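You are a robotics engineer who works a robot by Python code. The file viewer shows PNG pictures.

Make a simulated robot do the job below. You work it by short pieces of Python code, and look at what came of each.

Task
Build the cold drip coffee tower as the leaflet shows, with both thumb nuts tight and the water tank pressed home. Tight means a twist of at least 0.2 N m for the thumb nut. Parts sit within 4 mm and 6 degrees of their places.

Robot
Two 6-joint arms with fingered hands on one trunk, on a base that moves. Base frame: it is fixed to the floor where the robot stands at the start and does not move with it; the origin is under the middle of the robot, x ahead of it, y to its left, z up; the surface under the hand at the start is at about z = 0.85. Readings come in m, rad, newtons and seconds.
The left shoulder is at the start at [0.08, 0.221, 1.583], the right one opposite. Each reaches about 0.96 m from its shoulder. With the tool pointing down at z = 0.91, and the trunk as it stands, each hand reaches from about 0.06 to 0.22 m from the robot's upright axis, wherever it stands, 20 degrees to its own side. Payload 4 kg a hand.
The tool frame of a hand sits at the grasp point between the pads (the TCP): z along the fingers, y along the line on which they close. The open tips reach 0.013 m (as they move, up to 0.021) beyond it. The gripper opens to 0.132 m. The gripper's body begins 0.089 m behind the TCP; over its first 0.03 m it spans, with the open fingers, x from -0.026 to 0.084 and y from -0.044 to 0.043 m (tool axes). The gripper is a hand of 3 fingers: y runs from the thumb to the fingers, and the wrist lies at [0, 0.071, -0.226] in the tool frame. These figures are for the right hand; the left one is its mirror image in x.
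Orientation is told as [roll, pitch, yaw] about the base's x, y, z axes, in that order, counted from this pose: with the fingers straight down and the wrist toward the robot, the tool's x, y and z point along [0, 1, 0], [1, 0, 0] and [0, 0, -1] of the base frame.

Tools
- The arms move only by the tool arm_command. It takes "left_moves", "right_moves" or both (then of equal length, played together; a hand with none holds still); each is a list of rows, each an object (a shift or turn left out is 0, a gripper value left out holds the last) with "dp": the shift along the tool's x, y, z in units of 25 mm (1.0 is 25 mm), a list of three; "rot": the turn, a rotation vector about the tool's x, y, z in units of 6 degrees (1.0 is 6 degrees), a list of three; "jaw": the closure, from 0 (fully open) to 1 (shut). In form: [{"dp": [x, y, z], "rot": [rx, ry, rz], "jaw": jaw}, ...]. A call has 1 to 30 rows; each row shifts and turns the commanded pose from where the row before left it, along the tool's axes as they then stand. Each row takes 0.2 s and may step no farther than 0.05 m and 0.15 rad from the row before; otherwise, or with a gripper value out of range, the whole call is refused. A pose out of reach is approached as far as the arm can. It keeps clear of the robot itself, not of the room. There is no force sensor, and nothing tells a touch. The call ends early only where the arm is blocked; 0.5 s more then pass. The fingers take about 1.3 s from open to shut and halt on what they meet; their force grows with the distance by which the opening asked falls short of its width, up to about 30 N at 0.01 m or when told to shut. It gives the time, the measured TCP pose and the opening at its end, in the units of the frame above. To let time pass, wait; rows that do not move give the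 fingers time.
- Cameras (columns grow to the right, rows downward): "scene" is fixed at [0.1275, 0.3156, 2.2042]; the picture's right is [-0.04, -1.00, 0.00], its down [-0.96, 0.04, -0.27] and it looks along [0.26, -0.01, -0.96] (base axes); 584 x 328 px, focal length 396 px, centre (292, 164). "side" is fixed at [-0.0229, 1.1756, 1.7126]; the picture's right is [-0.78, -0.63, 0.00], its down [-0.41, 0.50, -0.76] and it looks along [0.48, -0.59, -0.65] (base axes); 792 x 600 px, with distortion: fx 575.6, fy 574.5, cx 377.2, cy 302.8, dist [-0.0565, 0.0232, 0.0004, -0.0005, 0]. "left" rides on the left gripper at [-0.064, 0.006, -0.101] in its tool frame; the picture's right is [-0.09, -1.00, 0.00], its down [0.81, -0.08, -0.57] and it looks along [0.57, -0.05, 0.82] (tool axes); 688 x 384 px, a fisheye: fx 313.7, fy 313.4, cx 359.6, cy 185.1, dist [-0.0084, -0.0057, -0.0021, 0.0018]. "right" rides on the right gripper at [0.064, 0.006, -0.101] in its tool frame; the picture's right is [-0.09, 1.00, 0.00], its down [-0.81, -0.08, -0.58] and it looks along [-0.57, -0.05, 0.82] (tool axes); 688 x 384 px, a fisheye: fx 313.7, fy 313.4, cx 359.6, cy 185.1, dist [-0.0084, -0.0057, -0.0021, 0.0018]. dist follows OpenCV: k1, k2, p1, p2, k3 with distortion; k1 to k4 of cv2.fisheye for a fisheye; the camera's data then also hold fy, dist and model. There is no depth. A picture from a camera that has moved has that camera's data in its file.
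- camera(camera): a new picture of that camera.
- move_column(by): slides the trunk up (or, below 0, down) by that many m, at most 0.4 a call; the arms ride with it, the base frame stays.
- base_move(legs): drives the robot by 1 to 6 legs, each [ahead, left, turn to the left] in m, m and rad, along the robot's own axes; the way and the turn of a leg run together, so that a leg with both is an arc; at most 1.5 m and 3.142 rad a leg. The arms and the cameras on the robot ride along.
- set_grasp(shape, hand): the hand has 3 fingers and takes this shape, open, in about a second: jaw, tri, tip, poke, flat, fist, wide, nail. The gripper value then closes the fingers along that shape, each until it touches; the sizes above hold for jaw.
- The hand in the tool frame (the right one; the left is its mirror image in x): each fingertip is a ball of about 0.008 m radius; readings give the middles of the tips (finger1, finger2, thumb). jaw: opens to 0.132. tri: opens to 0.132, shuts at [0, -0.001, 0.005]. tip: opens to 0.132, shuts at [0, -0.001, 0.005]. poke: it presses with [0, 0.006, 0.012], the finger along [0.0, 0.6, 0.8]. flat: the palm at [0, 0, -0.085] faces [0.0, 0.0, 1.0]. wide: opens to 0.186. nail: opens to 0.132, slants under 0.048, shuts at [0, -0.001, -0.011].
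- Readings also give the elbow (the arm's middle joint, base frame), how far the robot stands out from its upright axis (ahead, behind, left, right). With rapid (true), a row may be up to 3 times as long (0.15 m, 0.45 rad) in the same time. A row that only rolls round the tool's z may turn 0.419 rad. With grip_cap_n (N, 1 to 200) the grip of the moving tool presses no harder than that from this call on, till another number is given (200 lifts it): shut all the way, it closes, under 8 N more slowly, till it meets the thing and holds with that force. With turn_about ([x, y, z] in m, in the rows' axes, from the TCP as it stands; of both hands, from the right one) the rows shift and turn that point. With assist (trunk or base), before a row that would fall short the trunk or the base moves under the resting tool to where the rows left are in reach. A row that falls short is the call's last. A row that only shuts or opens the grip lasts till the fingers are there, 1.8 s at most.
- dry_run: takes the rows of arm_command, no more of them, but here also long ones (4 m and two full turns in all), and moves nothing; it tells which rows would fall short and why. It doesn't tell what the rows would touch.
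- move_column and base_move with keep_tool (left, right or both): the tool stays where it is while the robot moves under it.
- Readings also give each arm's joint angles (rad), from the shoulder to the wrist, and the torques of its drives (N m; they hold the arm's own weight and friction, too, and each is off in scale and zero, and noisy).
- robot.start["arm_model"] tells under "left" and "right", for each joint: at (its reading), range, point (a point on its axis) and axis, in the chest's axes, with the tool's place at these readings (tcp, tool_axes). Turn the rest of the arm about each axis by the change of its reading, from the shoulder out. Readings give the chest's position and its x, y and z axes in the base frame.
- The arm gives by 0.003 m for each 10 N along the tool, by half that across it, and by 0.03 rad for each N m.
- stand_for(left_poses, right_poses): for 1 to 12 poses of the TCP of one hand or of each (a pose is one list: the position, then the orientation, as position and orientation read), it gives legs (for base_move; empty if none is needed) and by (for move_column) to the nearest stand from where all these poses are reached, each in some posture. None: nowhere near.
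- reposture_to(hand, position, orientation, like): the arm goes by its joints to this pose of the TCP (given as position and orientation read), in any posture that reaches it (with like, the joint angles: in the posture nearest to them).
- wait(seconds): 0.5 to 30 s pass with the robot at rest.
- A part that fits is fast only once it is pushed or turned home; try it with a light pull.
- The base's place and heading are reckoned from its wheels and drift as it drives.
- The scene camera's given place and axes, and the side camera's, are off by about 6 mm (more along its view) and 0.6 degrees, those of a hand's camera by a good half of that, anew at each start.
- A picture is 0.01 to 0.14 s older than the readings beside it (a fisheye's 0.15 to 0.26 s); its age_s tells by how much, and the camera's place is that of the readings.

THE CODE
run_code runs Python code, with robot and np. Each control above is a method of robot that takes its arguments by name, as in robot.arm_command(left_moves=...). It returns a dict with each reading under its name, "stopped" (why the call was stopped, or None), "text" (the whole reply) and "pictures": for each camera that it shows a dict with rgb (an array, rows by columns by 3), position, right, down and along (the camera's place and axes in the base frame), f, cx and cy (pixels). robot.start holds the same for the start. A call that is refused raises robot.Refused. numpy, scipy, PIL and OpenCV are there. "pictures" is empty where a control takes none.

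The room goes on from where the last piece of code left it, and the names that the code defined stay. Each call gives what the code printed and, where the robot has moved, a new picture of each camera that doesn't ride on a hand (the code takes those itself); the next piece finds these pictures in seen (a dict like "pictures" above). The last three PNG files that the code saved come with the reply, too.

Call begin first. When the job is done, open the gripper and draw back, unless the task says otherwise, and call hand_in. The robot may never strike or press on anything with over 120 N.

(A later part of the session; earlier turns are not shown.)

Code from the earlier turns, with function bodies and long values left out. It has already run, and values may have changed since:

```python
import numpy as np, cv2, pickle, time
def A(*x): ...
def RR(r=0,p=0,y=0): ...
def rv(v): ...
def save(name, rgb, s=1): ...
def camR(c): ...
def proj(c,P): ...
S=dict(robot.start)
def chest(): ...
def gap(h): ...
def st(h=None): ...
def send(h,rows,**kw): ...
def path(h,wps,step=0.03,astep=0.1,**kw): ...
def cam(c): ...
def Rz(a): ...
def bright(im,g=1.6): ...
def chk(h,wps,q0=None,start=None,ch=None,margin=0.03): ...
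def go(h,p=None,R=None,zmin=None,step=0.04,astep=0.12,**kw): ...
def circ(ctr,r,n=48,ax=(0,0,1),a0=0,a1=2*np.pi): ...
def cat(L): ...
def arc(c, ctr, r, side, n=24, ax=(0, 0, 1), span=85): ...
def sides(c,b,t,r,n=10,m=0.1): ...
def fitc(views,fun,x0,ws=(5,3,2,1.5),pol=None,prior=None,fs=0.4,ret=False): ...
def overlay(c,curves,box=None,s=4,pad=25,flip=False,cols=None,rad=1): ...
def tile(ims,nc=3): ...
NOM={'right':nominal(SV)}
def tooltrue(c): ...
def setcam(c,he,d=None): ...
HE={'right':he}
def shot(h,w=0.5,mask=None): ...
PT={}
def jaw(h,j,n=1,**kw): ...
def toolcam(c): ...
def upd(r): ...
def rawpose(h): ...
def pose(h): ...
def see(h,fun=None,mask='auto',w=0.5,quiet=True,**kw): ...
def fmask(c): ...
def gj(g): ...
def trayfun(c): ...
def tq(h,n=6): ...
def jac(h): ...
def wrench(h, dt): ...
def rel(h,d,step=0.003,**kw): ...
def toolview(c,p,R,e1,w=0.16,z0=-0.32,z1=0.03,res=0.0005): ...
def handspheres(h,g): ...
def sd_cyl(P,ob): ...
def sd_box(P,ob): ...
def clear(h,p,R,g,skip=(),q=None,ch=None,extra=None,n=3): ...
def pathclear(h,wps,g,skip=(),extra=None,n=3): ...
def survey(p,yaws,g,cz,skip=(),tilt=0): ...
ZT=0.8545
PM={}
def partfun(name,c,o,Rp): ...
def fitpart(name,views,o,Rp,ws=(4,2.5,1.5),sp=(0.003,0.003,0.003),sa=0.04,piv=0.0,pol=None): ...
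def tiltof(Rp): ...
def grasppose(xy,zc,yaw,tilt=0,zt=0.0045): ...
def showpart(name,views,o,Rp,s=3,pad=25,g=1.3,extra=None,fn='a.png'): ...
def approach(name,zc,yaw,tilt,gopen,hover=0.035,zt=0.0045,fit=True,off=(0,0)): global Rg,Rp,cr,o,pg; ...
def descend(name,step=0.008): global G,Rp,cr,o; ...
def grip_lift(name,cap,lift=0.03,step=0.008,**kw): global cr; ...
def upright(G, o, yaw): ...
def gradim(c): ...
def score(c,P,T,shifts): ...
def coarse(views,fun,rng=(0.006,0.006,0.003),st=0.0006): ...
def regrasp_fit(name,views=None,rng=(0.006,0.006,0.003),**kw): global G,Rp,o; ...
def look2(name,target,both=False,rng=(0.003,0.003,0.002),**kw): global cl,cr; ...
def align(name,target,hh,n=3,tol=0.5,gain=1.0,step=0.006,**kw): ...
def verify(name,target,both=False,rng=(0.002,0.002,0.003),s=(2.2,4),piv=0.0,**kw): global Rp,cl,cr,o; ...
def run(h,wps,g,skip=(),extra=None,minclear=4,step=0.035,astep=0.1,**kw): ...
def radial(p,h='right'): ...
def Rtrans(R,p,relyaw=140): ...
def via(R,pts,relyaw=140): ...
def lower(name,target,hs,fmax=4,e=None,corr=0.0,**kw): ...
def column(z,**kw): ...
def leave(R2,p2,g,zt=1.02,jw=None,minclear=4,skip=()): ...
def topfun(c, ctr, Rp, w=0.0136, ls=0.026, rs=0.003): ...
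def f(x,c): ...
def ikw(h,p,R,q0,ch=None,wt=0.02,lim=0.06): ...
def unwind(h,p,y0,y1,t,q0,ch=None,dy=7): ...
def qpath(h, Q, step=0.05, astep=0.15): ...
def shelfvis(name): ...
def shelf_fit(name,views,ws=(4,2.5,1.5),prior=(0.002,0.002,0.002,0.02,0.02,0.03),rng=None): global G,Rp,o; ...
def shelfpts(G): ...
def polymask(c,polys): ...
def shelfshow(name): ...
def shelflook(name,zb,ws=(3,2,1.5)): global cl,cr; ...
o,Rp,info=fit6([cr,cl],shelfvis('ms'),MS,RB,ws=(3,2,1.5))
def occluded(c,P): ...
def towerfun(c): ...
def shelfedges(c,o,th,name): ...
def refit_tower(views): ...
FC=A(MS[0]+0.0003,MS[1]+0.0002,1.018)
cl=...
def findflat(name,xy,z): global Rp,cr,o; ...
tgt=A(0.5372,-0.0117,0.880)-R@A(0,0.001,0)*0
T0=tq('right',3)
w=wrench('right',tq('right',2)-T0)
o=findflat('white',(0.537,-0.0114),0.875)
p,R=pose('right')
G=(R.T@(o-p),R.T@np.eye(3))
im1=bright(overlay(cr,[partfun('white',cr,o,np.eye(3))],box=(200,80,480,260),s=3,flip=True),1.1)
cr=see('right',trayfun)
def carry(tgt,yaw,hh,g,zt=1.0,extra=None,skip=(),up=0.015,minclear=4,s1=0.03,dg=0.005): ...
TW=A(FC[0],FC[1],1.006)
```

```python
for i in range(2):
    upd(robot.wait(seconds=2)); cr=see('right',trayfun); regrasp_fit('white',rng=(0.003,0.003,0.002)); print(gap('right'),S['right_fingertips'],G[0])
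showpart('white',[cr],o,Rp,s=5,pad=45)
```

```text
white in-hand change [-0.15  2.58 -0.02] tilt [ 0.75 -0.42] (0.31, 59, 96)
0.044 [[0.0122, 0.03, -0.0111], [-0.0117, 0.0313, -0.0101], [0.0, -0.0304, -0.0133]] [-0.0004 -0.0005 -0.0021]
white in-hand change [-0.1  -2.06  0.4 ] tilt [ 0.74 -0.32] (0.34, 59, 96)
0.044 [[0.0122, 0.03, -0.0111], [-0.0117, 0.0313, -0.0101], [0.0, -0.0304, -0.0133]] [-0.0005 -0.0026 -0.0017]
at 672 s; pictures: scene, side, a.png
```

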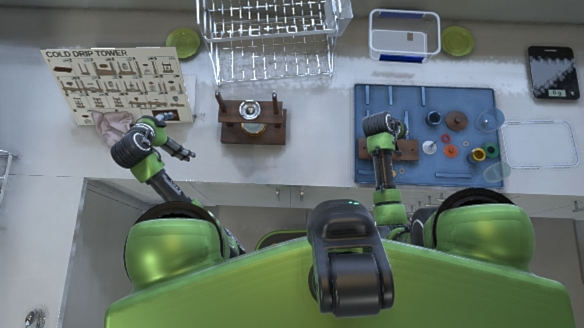

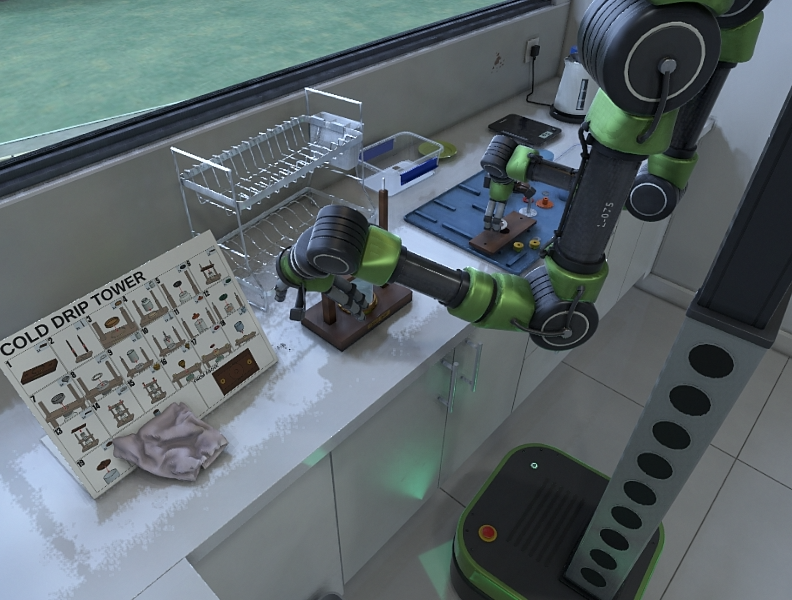

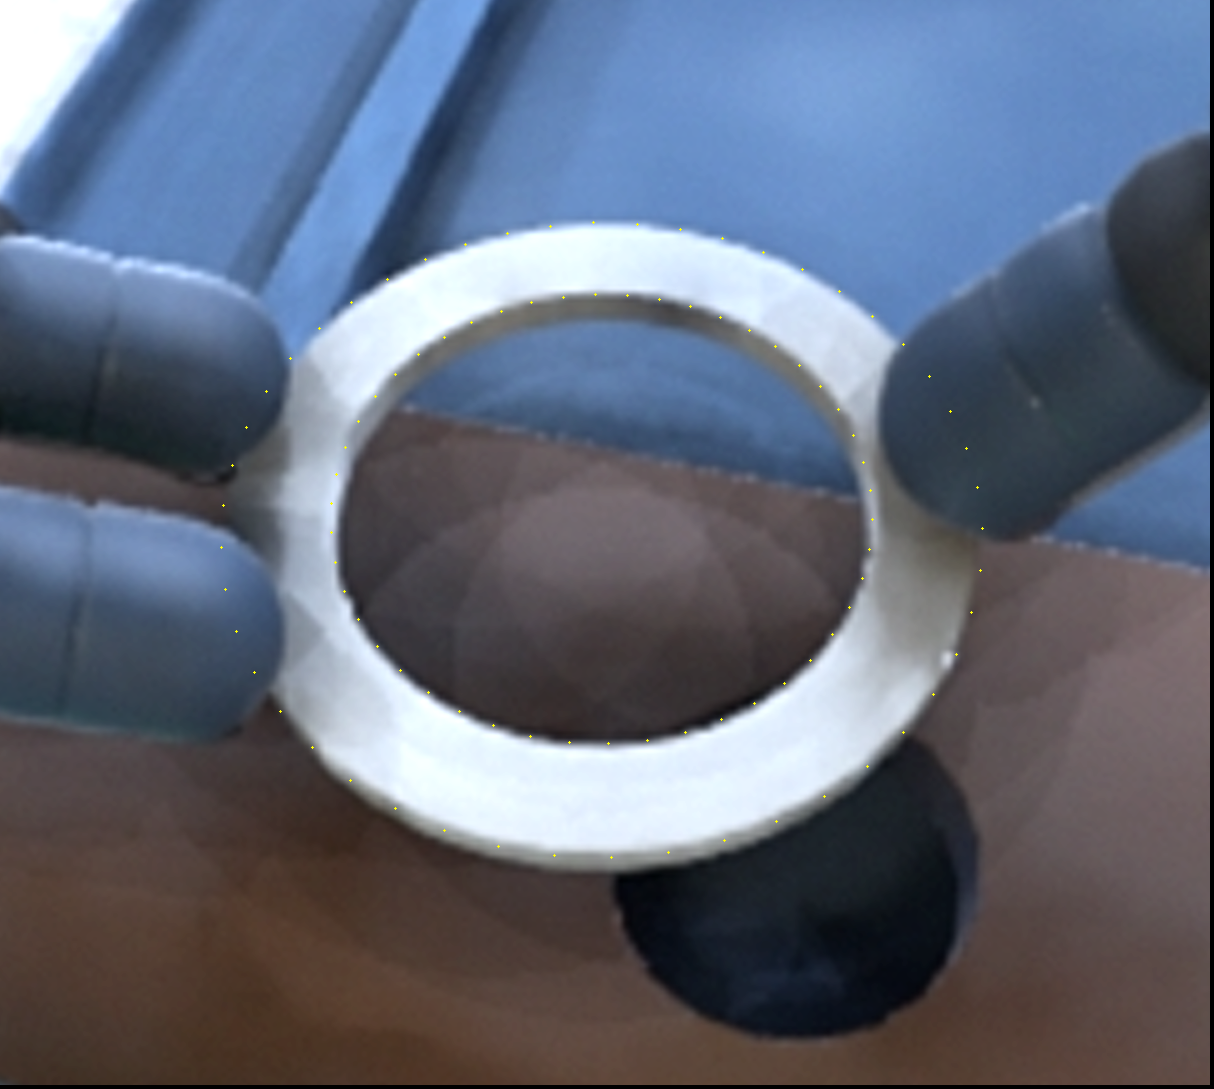

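```python
cs=[]
for i in range(10):
    c=shot('right',0); cs.append(c); time.sleep(0.1)
for c in cs:
    c['mask']=fmask(c); t=toolcam(c)
    p,R=c['tp'],c['tR']; o0=p+R@G[0]; R0_=R@G[1]
    o1=o0+coarse([c],lambda c:partfun('white',c,o0,R0_),(0.003,0.003,0.001))
    o2,R2,info=fitpart('white',[c],o1,R0_,ws=(2,1.5)); print(c.get('t'),np.round(R.T@(o2-p)*1000,1),tiltof(R2),info)
print(S['time_s'])
```

```text
None [-0.5 -0.8 -2.7] [ 0.77 -0.32] (0.31, 58, 96)
None [-0.5 -0.9 -2.6] [ 0.75 -0.39] (0.32, 58, 96)
None [-0.5 -0.9 -2.7] [ 0.77 -0.35] (0.33, 58, 96)
None [-0.5 -0.9 -2.7] [ 0.78 -0.33] (0.28, 58, 96)
None [-0.5 -0.9 -2.6] [ 0.75 -0.34] (0.32, 57, 96)
None [-0.4 -0.9 -2.7] [ 0.82 -0.3 ] (0.32, 58, 96)
None [-0.4 -0.8 -2.7] [ 0.82 -0.32] (0.32, 58, 96)
None [-0.5 -0.9 -2.6] [ 0.75 -0.36] (0.31, 58, 96)
None [-0.5 -0.8 -2.7] [ 0.77 -0.31] (0.32, 58, 96)
None [-0.5 -0.9 -2.6] [ 0.75 -0.39] (0.32, 58, 96)
671.8
at 672 s; pictures: none, as the robot has not moved
```

```python
def shot(h,w=0.5,mask=None):
    if w: upd(robot.wait(seconds=w))
    c=dict(cam(h)); c['tp'],c['tR']=rawpose(h); c['q']=list(S[h+'_joint angles']); c['h']=h; c['tips']=np.array(S[h+'_fingertips']); c['chest']=chest()
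    c['raw']=(np.array(c['position']),camR(c))
    if h in NOM:
        c['T']=tooltrue(c); setcam(c,HE.get(h,np.zeros(6)))
    if mask is not None: c['mask']=mask
    return c
for i in range(2):
    cr=see('right',trayfun,quiet=False); regrasp_fit('white',rng=(0.003,0.003,0.002)); print(G[0])
carry(TW,128,0.025,0.046,s1=0.025,skip=['funnelT'])
e=look2('white',TW,both=False)
showpart('white',[cr,cl],o,Rp,s=[3,5],pad=35)
```

```text
loc right [ 0.3 -1.4 -0.6  0.3  0.9 -2.3] (0.24, 214, 1044)
white in-hand change [ 0.16  2.06 -0.5 ] tilt [ 0.81 -0.37] (0.35, 59, 96)
[-0.0003 -0.0005 -0.0022]
loc right [ 0.3 -1.4 -0.7  0.3  0.7 -2.3] (0.25, 213, 1044)
white in-hand change [-0.04 -0.    0.07] tilt [ 0.74 -0.44] (0.33, 60, 96)
[-0.0004 -0.0005 -0.0021]
plan True [-0.8   0.73  0.    0.89 -0.7  -1.69 -1.49] [(13.3, 'msT', 'finger'), (21.2, 'ts', 'finger'), (25.5, 'postR', 'cam')]
white in-hand change [ 0.56 -0.2  -0.75] tilt [0.46 0.76] (0.22, 54, 96)
  offset [ 0.18 -3.3  27.76] loc (0.26, 113, 342) (0.33, 273, 464) gap 0.044
at 684 s; pictures: scene, side, a.png
```

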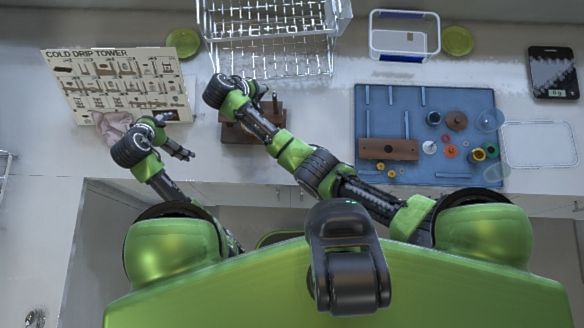

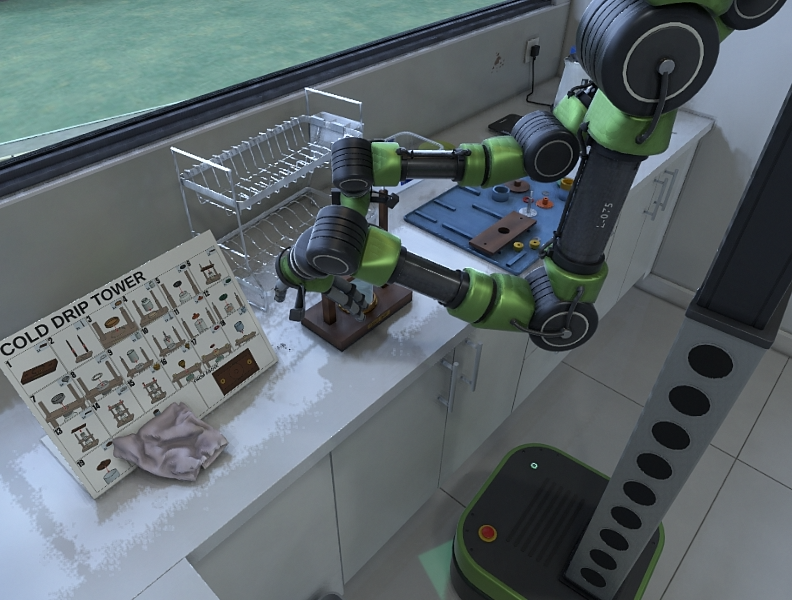

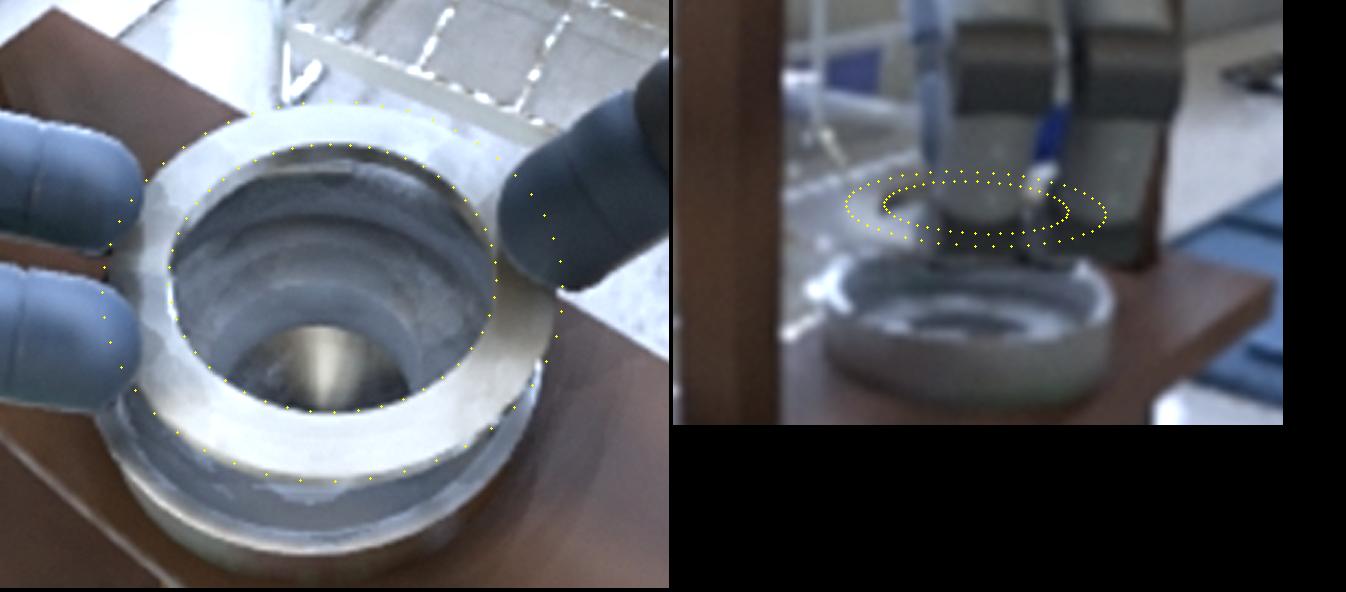

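```python
e=align('white',TW,0.020,n=3)
def wf(x,c):
    Rr=rv(A(x[3],x[4],0))@Rp; oo=o+x[:3]; ax=Rr[:,2]
    return cat([circ(oo+ax*0.003,x[5],60,ax),circ(oo+ax*0.003,x[6],60,ax)])
x,info=fitc([cr],wf,[0,0,0,0,0,0.0288,0.0206],ws=(2.5,1.5),prior=[0.002,0.002,0.001,0.03,0.03,0.002,0.002]); print(x*1000,info)
fo=A(FC[0],FC[1],FC[2]-PM['funnel'][0][2])
save('a.png',tile([bright(overlay(cr,[wf(x,cr),circ(FC,0.0331,60),circ(FC,0.0294,60)],s=4,flip=True),1.1),bright(overlay(cl,[wf(x,cl),circ(FC,0.0331,60),circ(FC,0.0294,60)],s=8,flip=True),1.3)],2))
```

```text
white in-hand change [-0.25 -0.57  0.58] tilt [-1.21 -1.75] (0.26, 54, 96)
  offset [ 1.07 -0.14 19.43] loc (0.18, 89, 342) (0.29, 262, 464) gap 0.0432
white in-hand change [ 0.14  0.01 -0.19] tilt [-1.07 -1.63] (0.25, 58, 96)
  offset [ 0.08 -0.04 20.53] loc (0.2, 97, 342) (0.3, 267, 464) gap 0.0432
[ 0.0018  0.0596 -0.0057  9.0453 -3.4234 28.638  20.6064] (0.14, 88, 120)
at 686 s; pictures: scene, side, a.png
```

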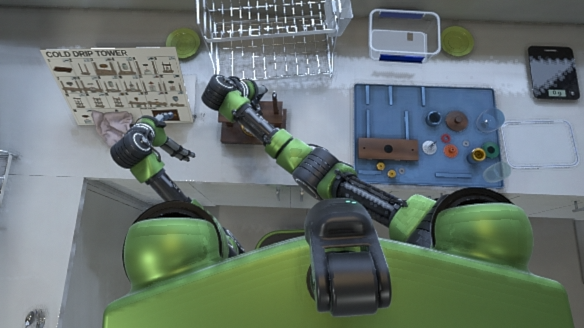

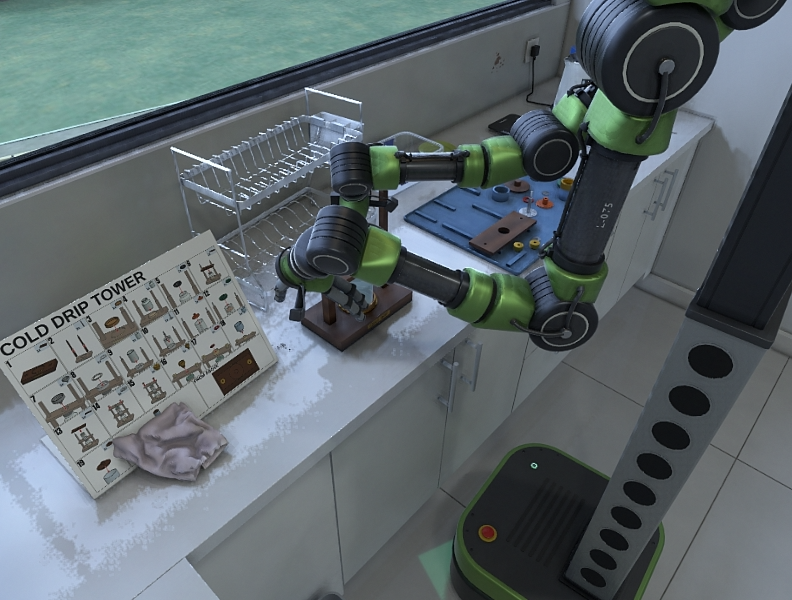

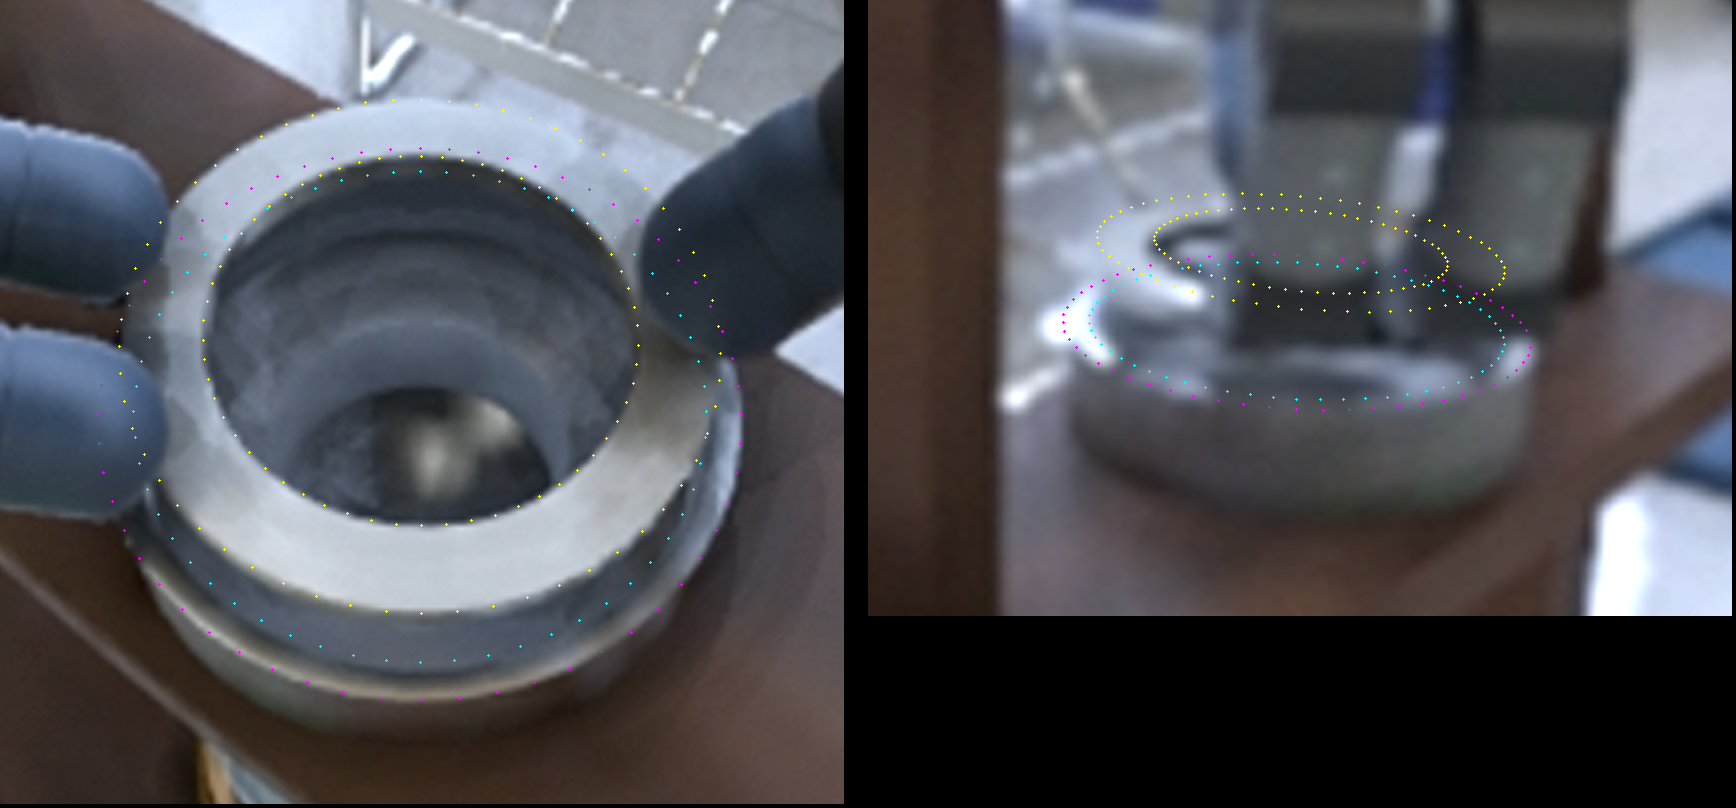

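```python
PM['white']=[('full',0.0286,0.003),('full',0.0206,0.003)]
e=look2('white',TW,both=True)
e=lower('white',TW,[0.016,0.0135],fmax=2.5,both=True,corr=0.8)
save('a.png',tile([bright(overlay(cr,[partfun('white',cr,o,Rp),circ(FC,0.0331,60)],s=4,flip=True),1.1),bright(overlay(cl,[partfun('white',cl,o,Rp),circ(FC,0.0331,60)],s=8,flip=True),1.3)],2)); print(pose('right'))
```

```text
white in-hand change [-0.34  0.03  0.52] tilt [-1.6 -2.8] (0.28, 90, 192)
  offset [ 0.4   0.21 20.04] loc (0.18, 95, 342) (0.3, 269, 464) gap 0.0432
white in-hand change [-0.34  0.65  0.65] tilt [-1.64 -1.04] (0.27, 92, 192)
  offset [ 0.72  0.62 14.58] loc (0.14, 94, 342) (0.28, 276, 472) gap 0.0435
  force [-0.8 -0.2 -0.4]
white in-hand change [ 0.14 -0.   -0.21] tilt [-1.46 -0.78] (0.23, 90, 192)
  offset [-0.23  0.76 13.62] loc (0.19, 93, 342) (0.28, 254, 464) gap 0.0435
  force [-0.4  0.1 -0.2]
(array([0.6292, 0.441 , 1.0181]), array([[-0.7892, -0.6138,  0.0196],
       [-0.614 ,  0.7893, -0.0033],
       [-0.0134, -0.0146, -0.9998]]))
at 693 s; pictures: scene, side, a.png
```

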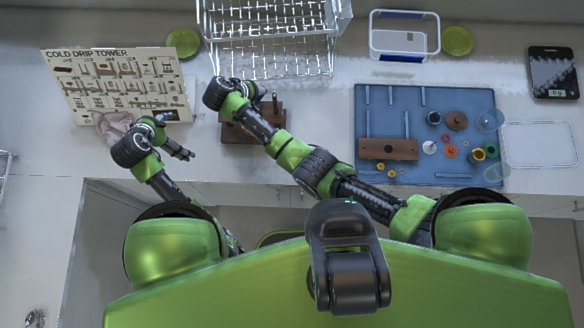

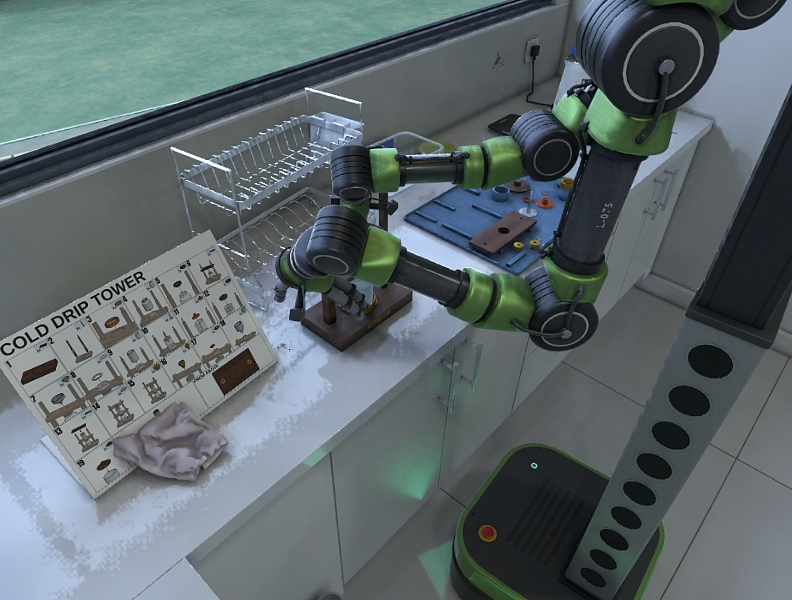

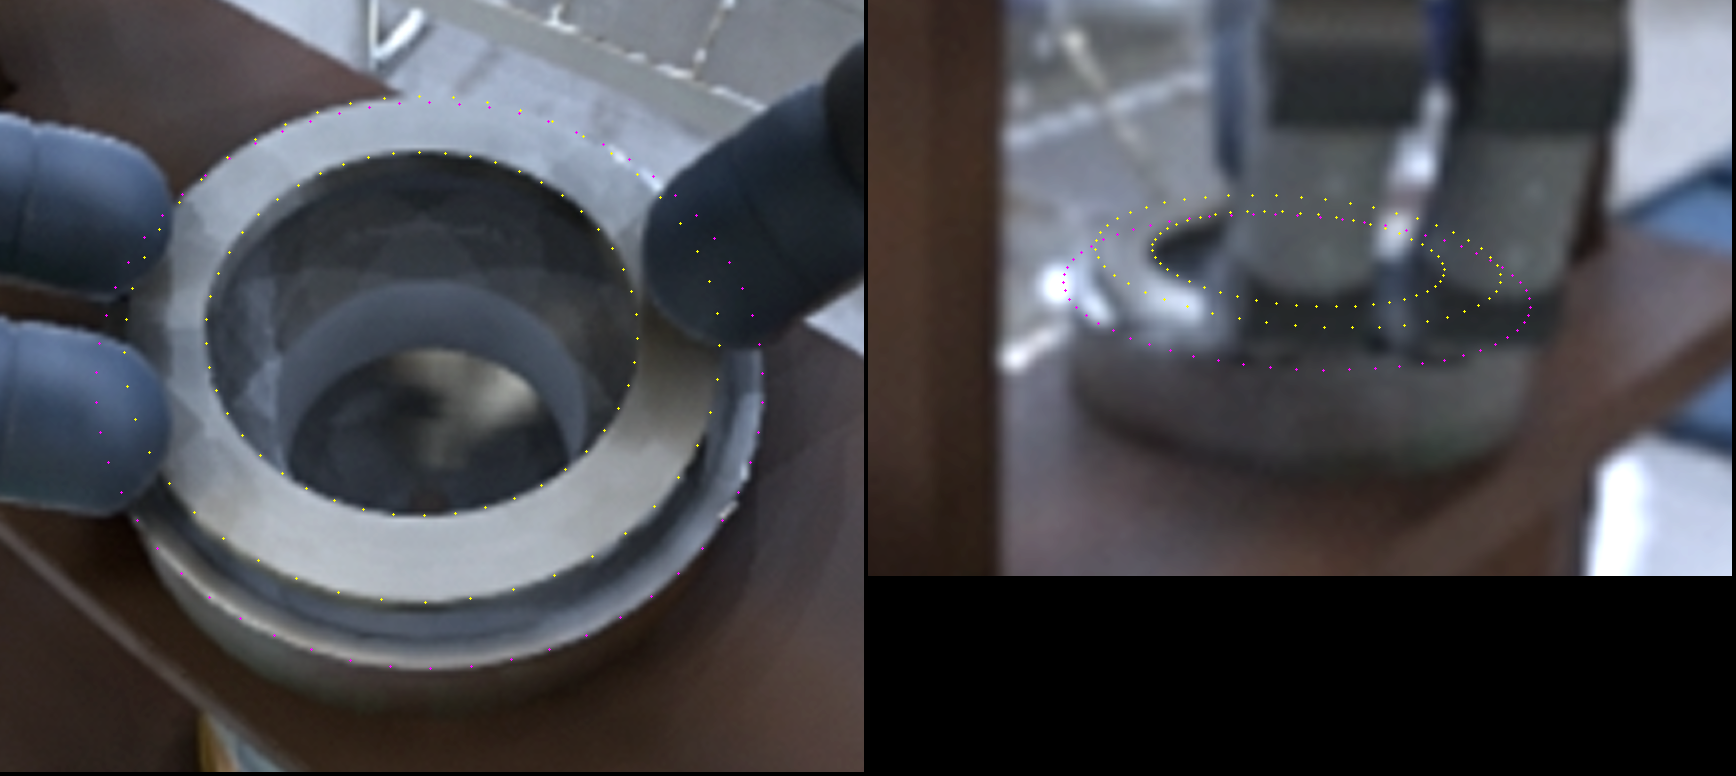

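```python
rel('right',A(0.0002,-0.0007,-0.0005),0.002)
e=look2('white',TW,both=True)
if np.hypot(*e[:2])<0.9:
    jaw('right',0.63); upd(robot.wait(seconds=0.5)); rel('right',A(0,0,0.012),0.004)
    cr=see('right',towerfun); cl=see('left',towerfun,w=0)
    save('a.png',tile([bright(overlay(cr,[partfun('white',cr,TW,np.eye(3)),circ(FC,0.0331,60)],s=4,flip=True),1.1),bright(overlay(cl,[partfun('white',cl,TW,np.eye(3)),circ(FC,0.0331,60)],s=8,flip=True),1.3)],2)); print(pose('right'),gap('right'))
```

```text
white in-hand change [ 0.07  0.01 -0.11] tilt [-1.38 -0.67] (0.23, 95, 192)
  offset [-0.22  0.   13.75] loc (0.19, 98, 344) (0.3, 252, 464) gap 0.0435
(array([0.6297, 0.4404, 1.0303]), array([[-0.789 , -0.614 ,  0.0196],
       [-0.6142,  0.7892, -0.003 ],
       [-0.0136, -0.0144, -0.9998]])) 0.0487
at 697 s; pictures: scene, side, a.png
```

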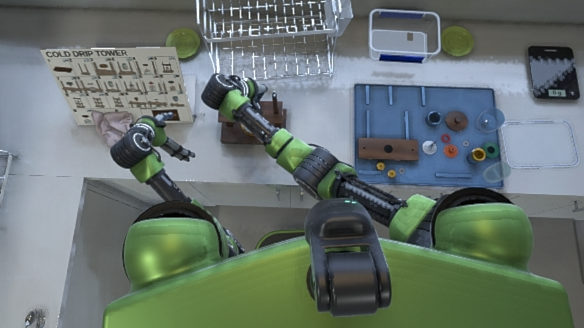

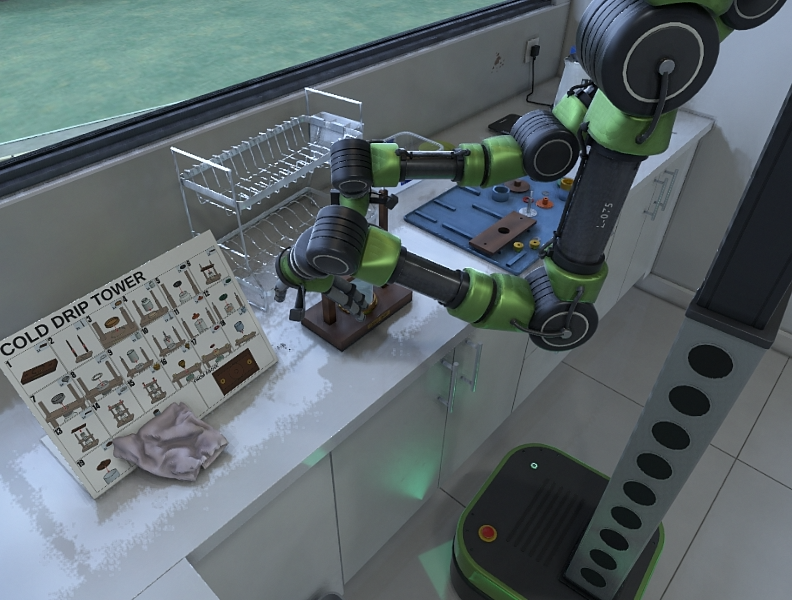

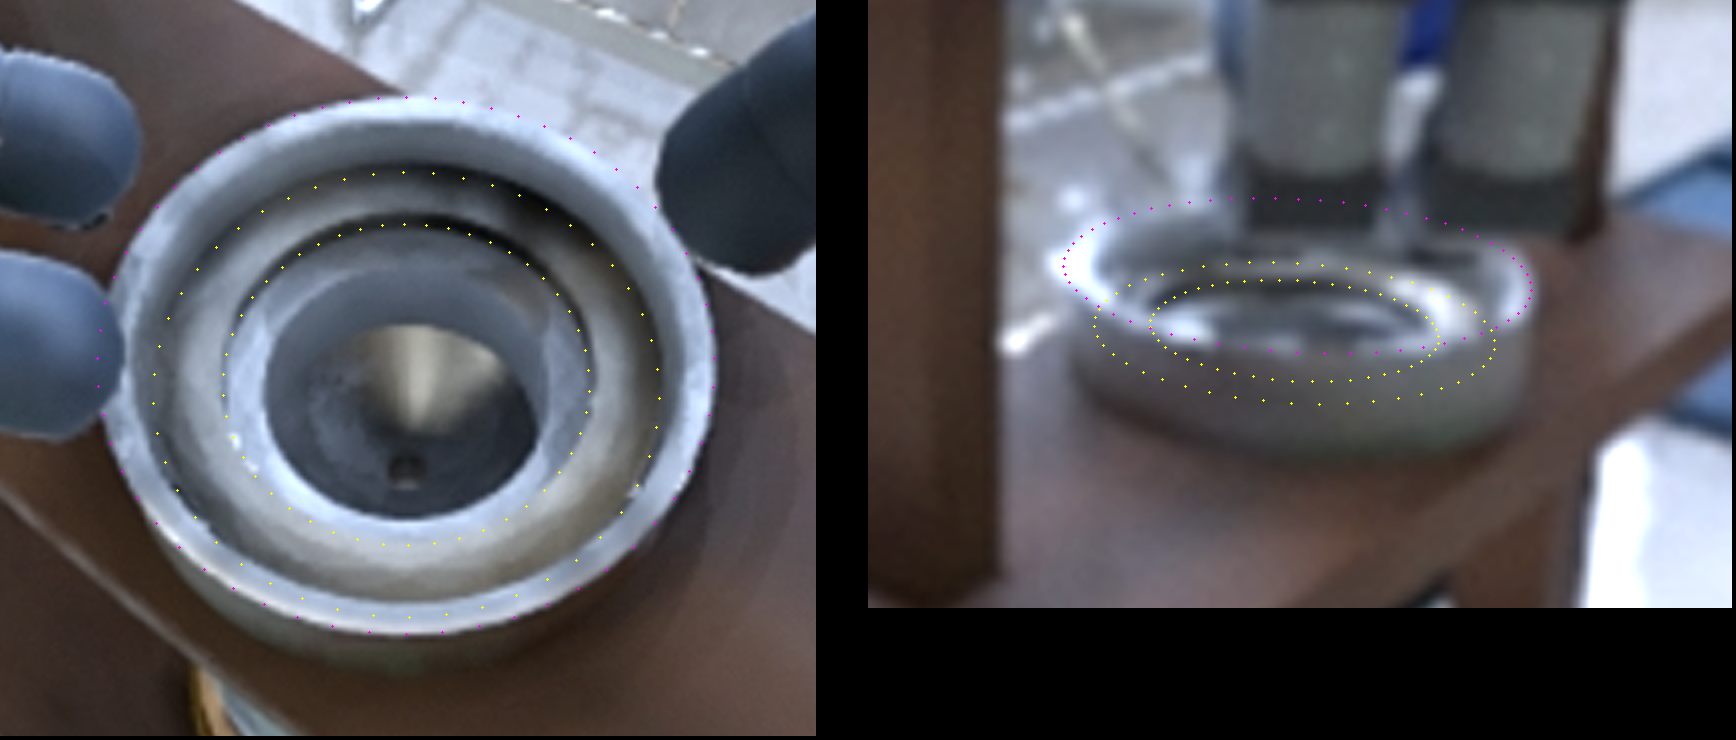

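```python
PM['white_in']=[('full',0.0206,0.003),('far',0.0286,0.003)]
verify('white_in',TW,both=False,rng=(0.002,0.002,0.002),s=(3,6))
PC=A(*PT['cyl'],0.92)
print(radial(PC))
for cz in (1.45,1.50): survey(A(*PT['cyl'],0.922),range(20,130,15),0.078,cz,skip=['cyl'])
```

```text
white_in rests at [ 0.04 -0.37  2.79] z 1.0088 tilt [ 1.57 -0.51] (0.13, 66, 78)
-59.10294410953448
1.45 20 [ 0.9   0.41  0.    1.34 -0.71 -1.92 -1.44] [(10.4, 'valve', 'finger'), (43.5, 'green', 'finger'), (77.6, 'tank', 'finger')]
1.45 35 [ 0.9   0.36  0.    1.42 -0.71 -1.77 -1.66] [(10.2, 'valve', 'finger'), (45.9, 'green', 'finger'), (83.5, 'tank', 'finger')]
1.45 50 [ 0.9   0.31  0.    1.49 -0.68 -1.63 -1.87] [(10.2, 'valve', 'finger'), (51.1, 'green', 'finger'), (90.7, 'w2', 'finger')]
1.45 65 [ 0.91  0.26  0.    1.56 -0.61 -1.48 -2.1 ] [(10.5, 'valve', 'finger'), (58.6, 'green', 'finger'), (94.0, 'w2', 'finger')]
1.45 80 [ 0.93  0.22  0.    1.62 -0.5  -1.35 -2.34] [(16.8, 'valve', 'finger'), (67.5, 'green', 'finger'), (100.8, 'w2', 'finger')]
1.45 95 [ 0.97  0.19  0.    1.66 -0.35 -1.24 -2.61] [(27.1, 'valve', 'finger'), (73.3, 'green', 'finger'), (110.1, 'w2', 'finger')]
1.45 110 [ 1.    0.17  0.    1.68 -0.15 -1.17 -2.91] [(39.2, 'valve', 'finger'), (64.4, 'green', 'finger'), (119.8, 'orange', 'finger')]
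1.45 125 -- [(51.6, 'valve', 'finger'), (56.2, 'green', 'finger'), (110.3, 'tank', 'finger')]
1.5 20 [ 0.9   0.41  0.    1.19 -0.68 -1.8  -1.35] [(10.4, 'valve', 'finger'), (43.5, 'green', 'finger'), (77.6, 'tank', 'finger')]
1.5 35 [ 0.9   0.36  0.    1.28 -0.7  -1.66 -1.56] [(10.2, 'valve', 'finger'), (45.9, 'green', 'finger'), (83.5, 'tank', 'finger')]
1.5 50 [ 0.9   0.3   0.    1.36 -0.68 -1.52 -1.78] [(10.2, 'valve', 'finger'), (51.1, 'green', 'finger'), (90.7, 'w2', 'finger')]
1.5 65 [ 0.91  0.25  0.    1.43 -0.63 -1.36 -2.01] [(10.5, 'valve', 'finger'), (58.6, 'green', 'finger'), (94.0, 'w2', 'finger')]
1.5 80 [ 0.93  0.21  0.    1.49 -0.52 -1.22 -2.27] [(16.8, 'valve', 'finger'), (67.5, 'green', 'finger'), (100.8, 'w2', 'finger')]
1.5 95 [ 0.97  0.18  0.    1.53 -0.37 -1.11 -2.56] [(27.1, 'valve', 'finger'), (73.3, 'green', 'finger'), (110.1, 'w2', 'finger')]
1.5 110 [ 1.    0.16  0.    1.55 -0.16 -1.03 -2.89] [(39.2, 'valve', 'finger'), (64.4, 'green', 'finger'), (119.8, 'orange', 'finger')]
1.5 125 -- [(51.6, 'valve', 'finger'), (56.2, 'green', 'finger'), (110.3, 'tank', 'finger')]
at 698 s; pictures: scene, side, a.png
```

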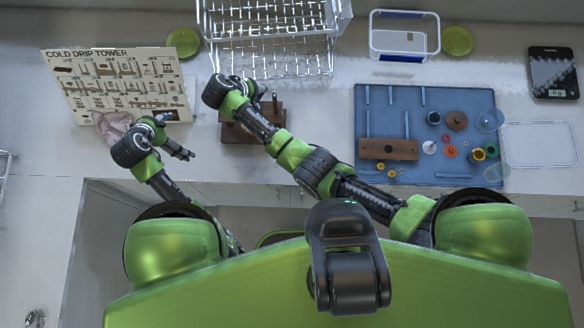

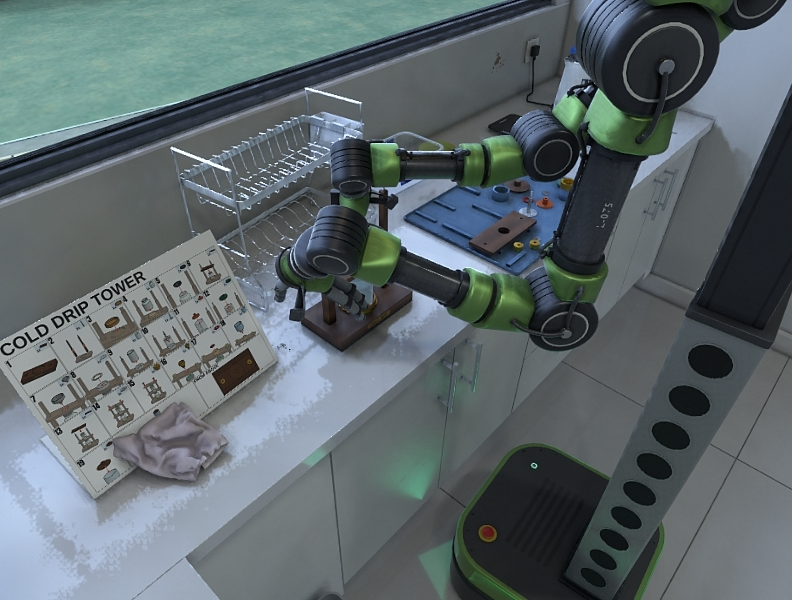

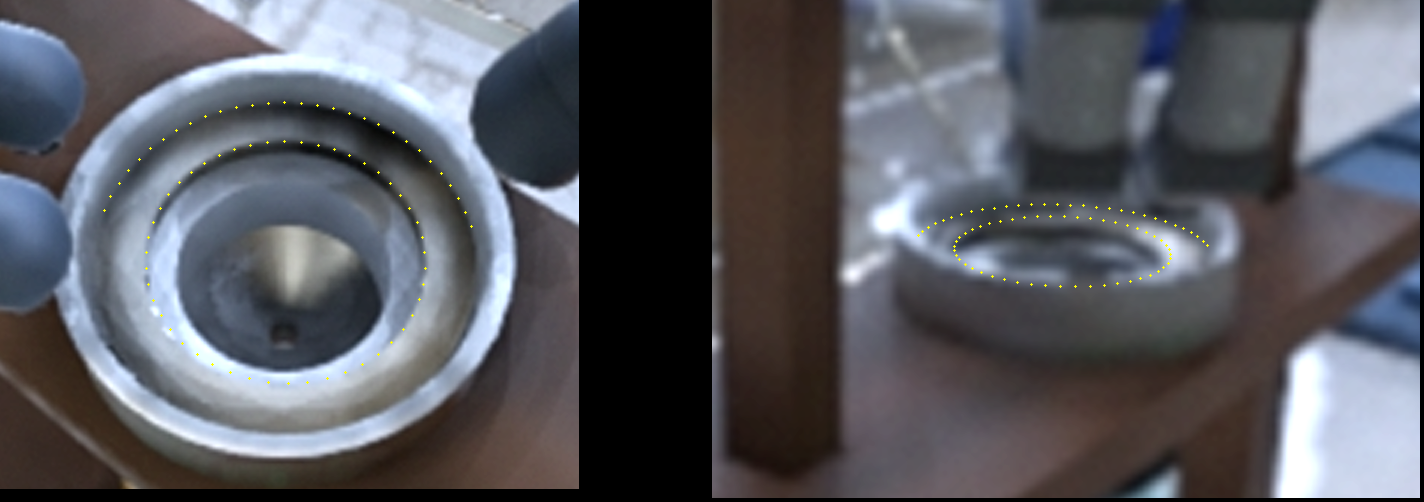

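```python
def wf2(x,c):
    Rr=rv(A(x[3],x[4],0)); oo=TW+x[:3]+A(0,0,0.003); ax=Rr[:,2]
    if c['h']=='right': return cat([circ(oo,0.0206,60,ax)])
    return cat([arc(c,oo,0.0206,-1,40,ax,span=85)])
x,info=fitc([cr,cl],wf2,[0,0,0.001,0,0],ws=(2,1.5),prior=[0.002,0.002,0.003,0.05,0.05]); print(x*1000,info)
b1=(lambda U:(*(U.min(0)-15),*(U.max(0)+15)))(proj(cr,circ(FC,0.034)[0])); b2=(lambda U:(*(U.min(0)-15),*(U.max(0)+15)))(proj(cl,circ(FC,0.034)[0]))
save('a.png',tile([bright(overlay(cr,[wf2(x,cr)],box=b1,s=4.5,flip=True),1.1),bright(overlay(cl,[wf2(x,cl)],box=b2,s=9,flip=True),1.3)],2))
```

```text
[ 0.677  -0.1125  1.3629 32.9152  1.5362] (0.22, 68, 100)
at 698 s; pictures: a.png
```

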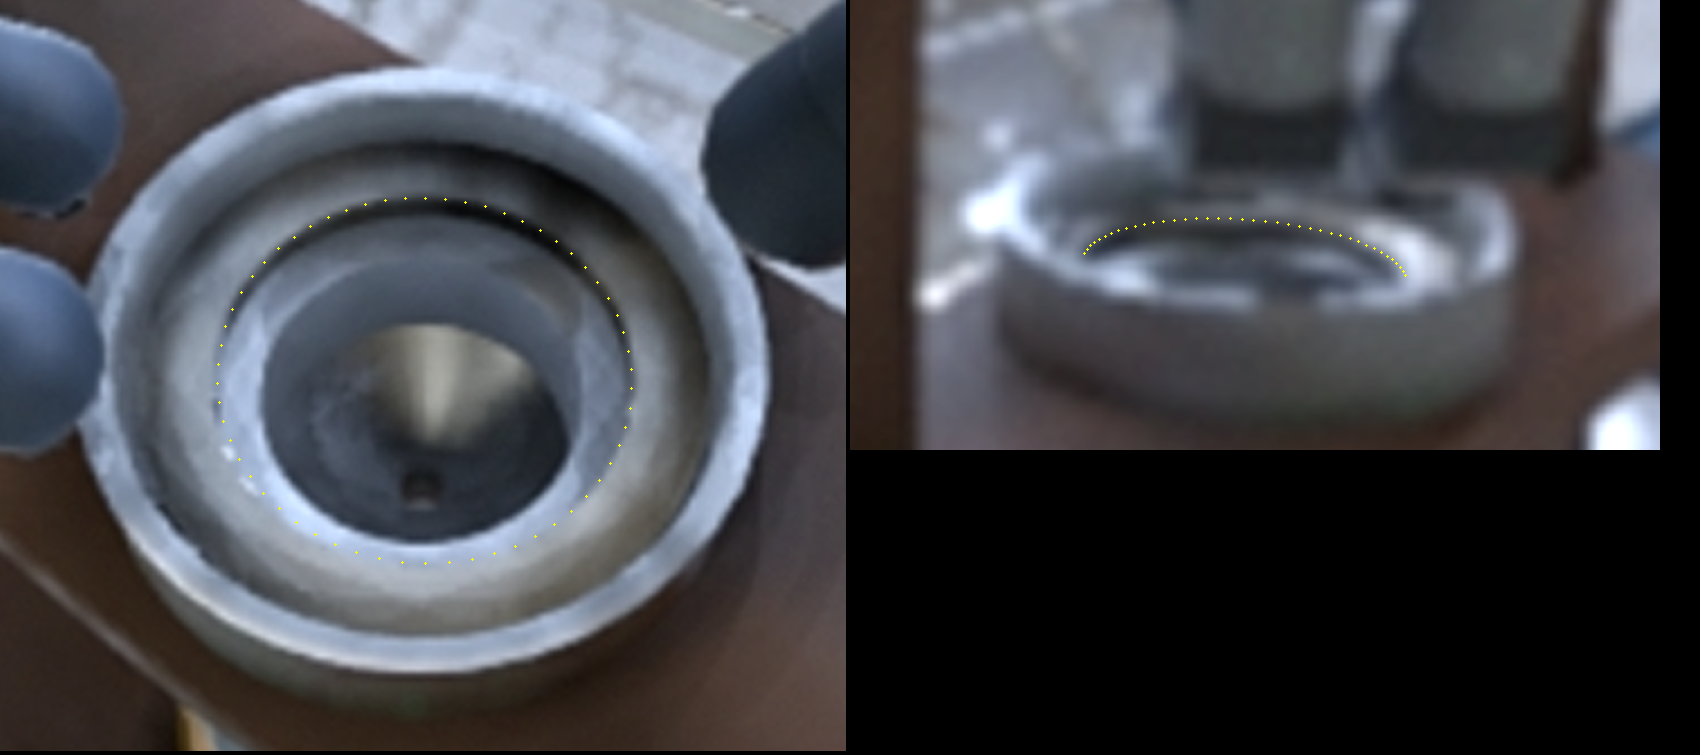

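```python
pg,Rg=grasppose(PT['cyl'],0.921,88)
leave(Rg,pg+A(0,0,0.065),0.05,zt=1.03,skip=['funnelT'])
upd(robot.set_grasp(shape='jaw',hand='right')); 
column(1.50,keep_tool='right')
jaw('right',gj(0.085),grip_cap_n=200)
cr=see('right',trayfun,quiet=False); st('right')
cyc=lambda c,xy,zt_,r: cat([circ(A(*xy,zt_),r,60),circ(A(*xy,ZT),r,60)])
save('a.png',bright(overlay(cr,[cyc(cr,PT['cyl'],0.931,0.0292)],box=(120,40,560,384),s=3,flip=True),1.1))
```

```text
plan True [ 0.95  0.2   0.    1.61 -0.43 -1.25 -2.47] [(16.1, 'msT', 'finger'), (29.1, 'postR', 'finger'), (31.2, 'postL', 'finger')]
chest [0.0786, 0.2698, 1.5033]
loc right [ 0.4  0.4 -0.3  0.8 -0.9  0.5] (0.19, 486, 1044)
right p [ 0.4133 -0.3869  0.9875] rpy [ 0.1 -0.1 87.9] gap 0.0854 q [0.958, 0.197, 0.0, 1.695, -0.414, -1.326, -2.505] t 710.5 stopped None
at 710 s; pictures: scene, side, a.png
```

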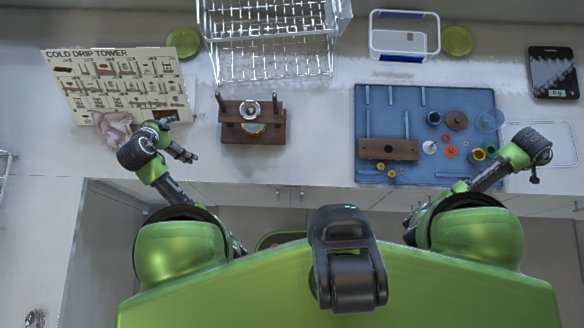

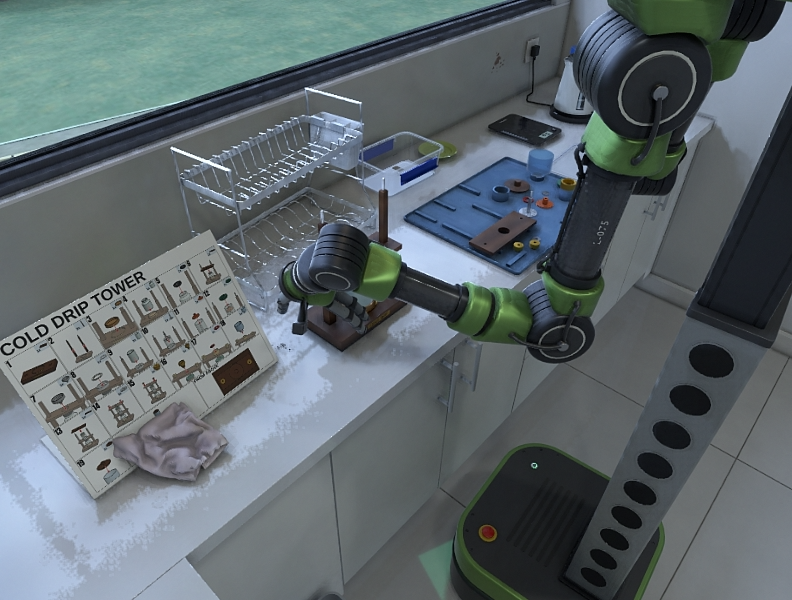

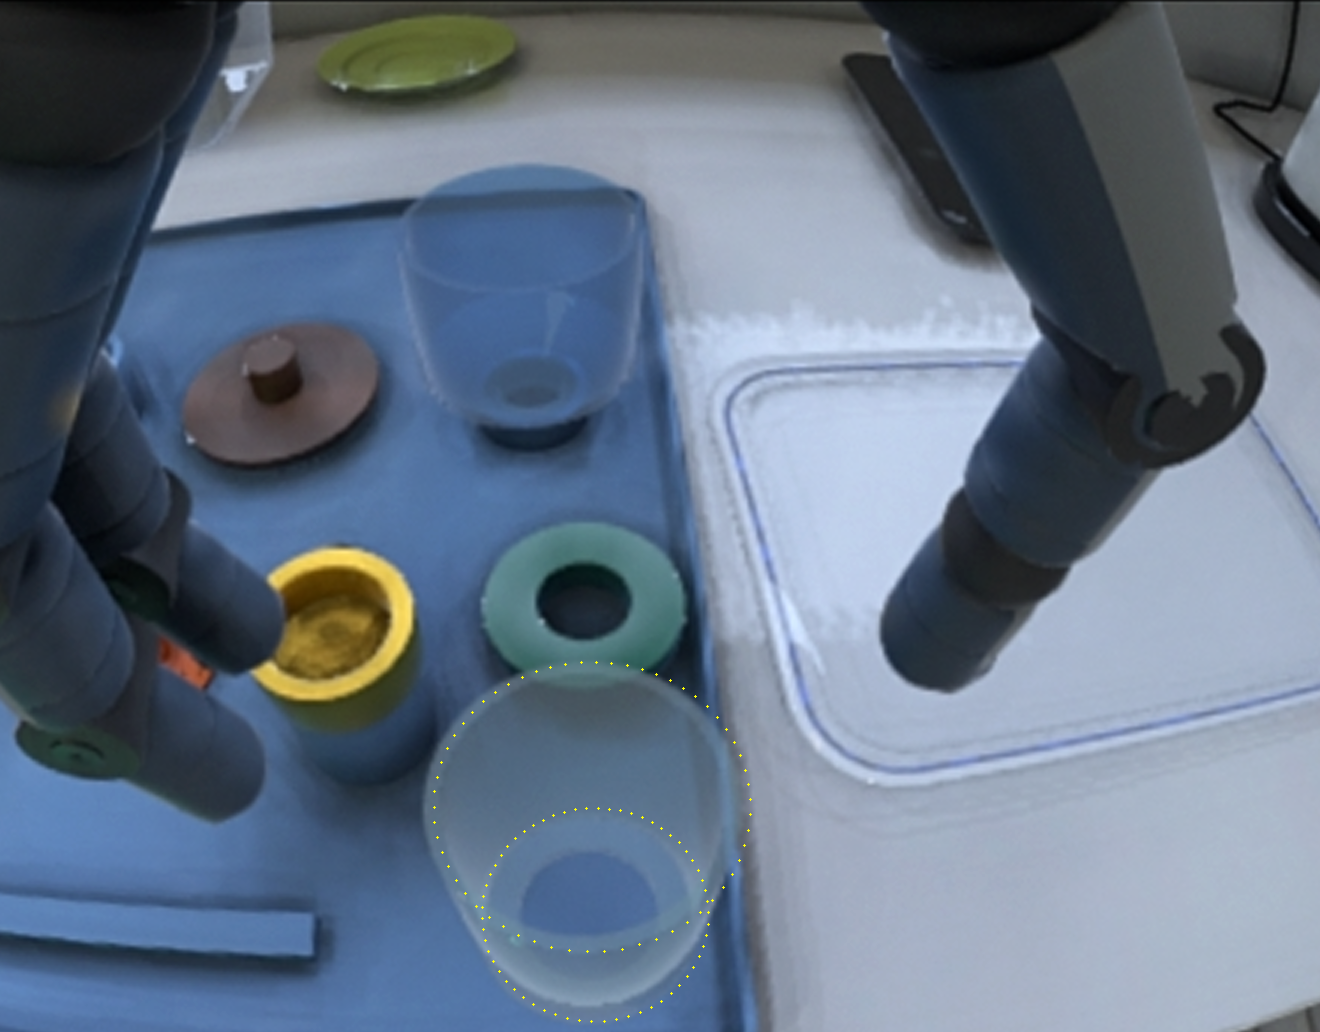

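```python
V=[cr]
go('right',A(0.405,-0.386,0.962),RR(0,0,100),step=0.02); V.append(see('right',trayfun,quiet=False))
go('right',A(0.415,-0.386,0.962),RR(0,0,70),step=0.02); V.append(see('right',trayfun,quiet=False))
def cyf(x,c):
    ctr=A(x[0],x[1],0)
    return cat([circ(ctr+A(0,0,x[2]),x[3],60),arc(c,ctr+A(0,0,x[4]),x[5],-1,30,span=80),arc(c,ctr+A(0,0,x[6]),x[3],1,30,span=70),sides(c,ctr+A(0,0,ZT+0.005),ctr+A(0,0,x[2]-0.003),x[3],14)])
x,info=fitc(V,cyf,[0.4149,-0.3865,0.931,0.0288,0.858,0.017,0.857],ws=(4,3,2,1.5),prior=[0.003,0.003,0.004,0.002,0.004,0.003,0.004]); print(x,info)
save('a.png',tile([bright(overlay(c,[cyf(x,c)],s=3,flip=True),1.15) for c in V],3))
```

```text
loc right [ 0.9  0.3 -0.3 -0.7 -1.6 -0.1] (0.18, 705, 1044)
loc right [ 0.1 -0.7 -0.6 -1.3 -0.7 -1.1] (0.18, 236, 1044)
[ 0.4142 -0.3863  0.933   0.029   0.8534  0.0178  0.8822] (0.27, 333, 444)
at 714 s; pictures: scene, side, a.png
```

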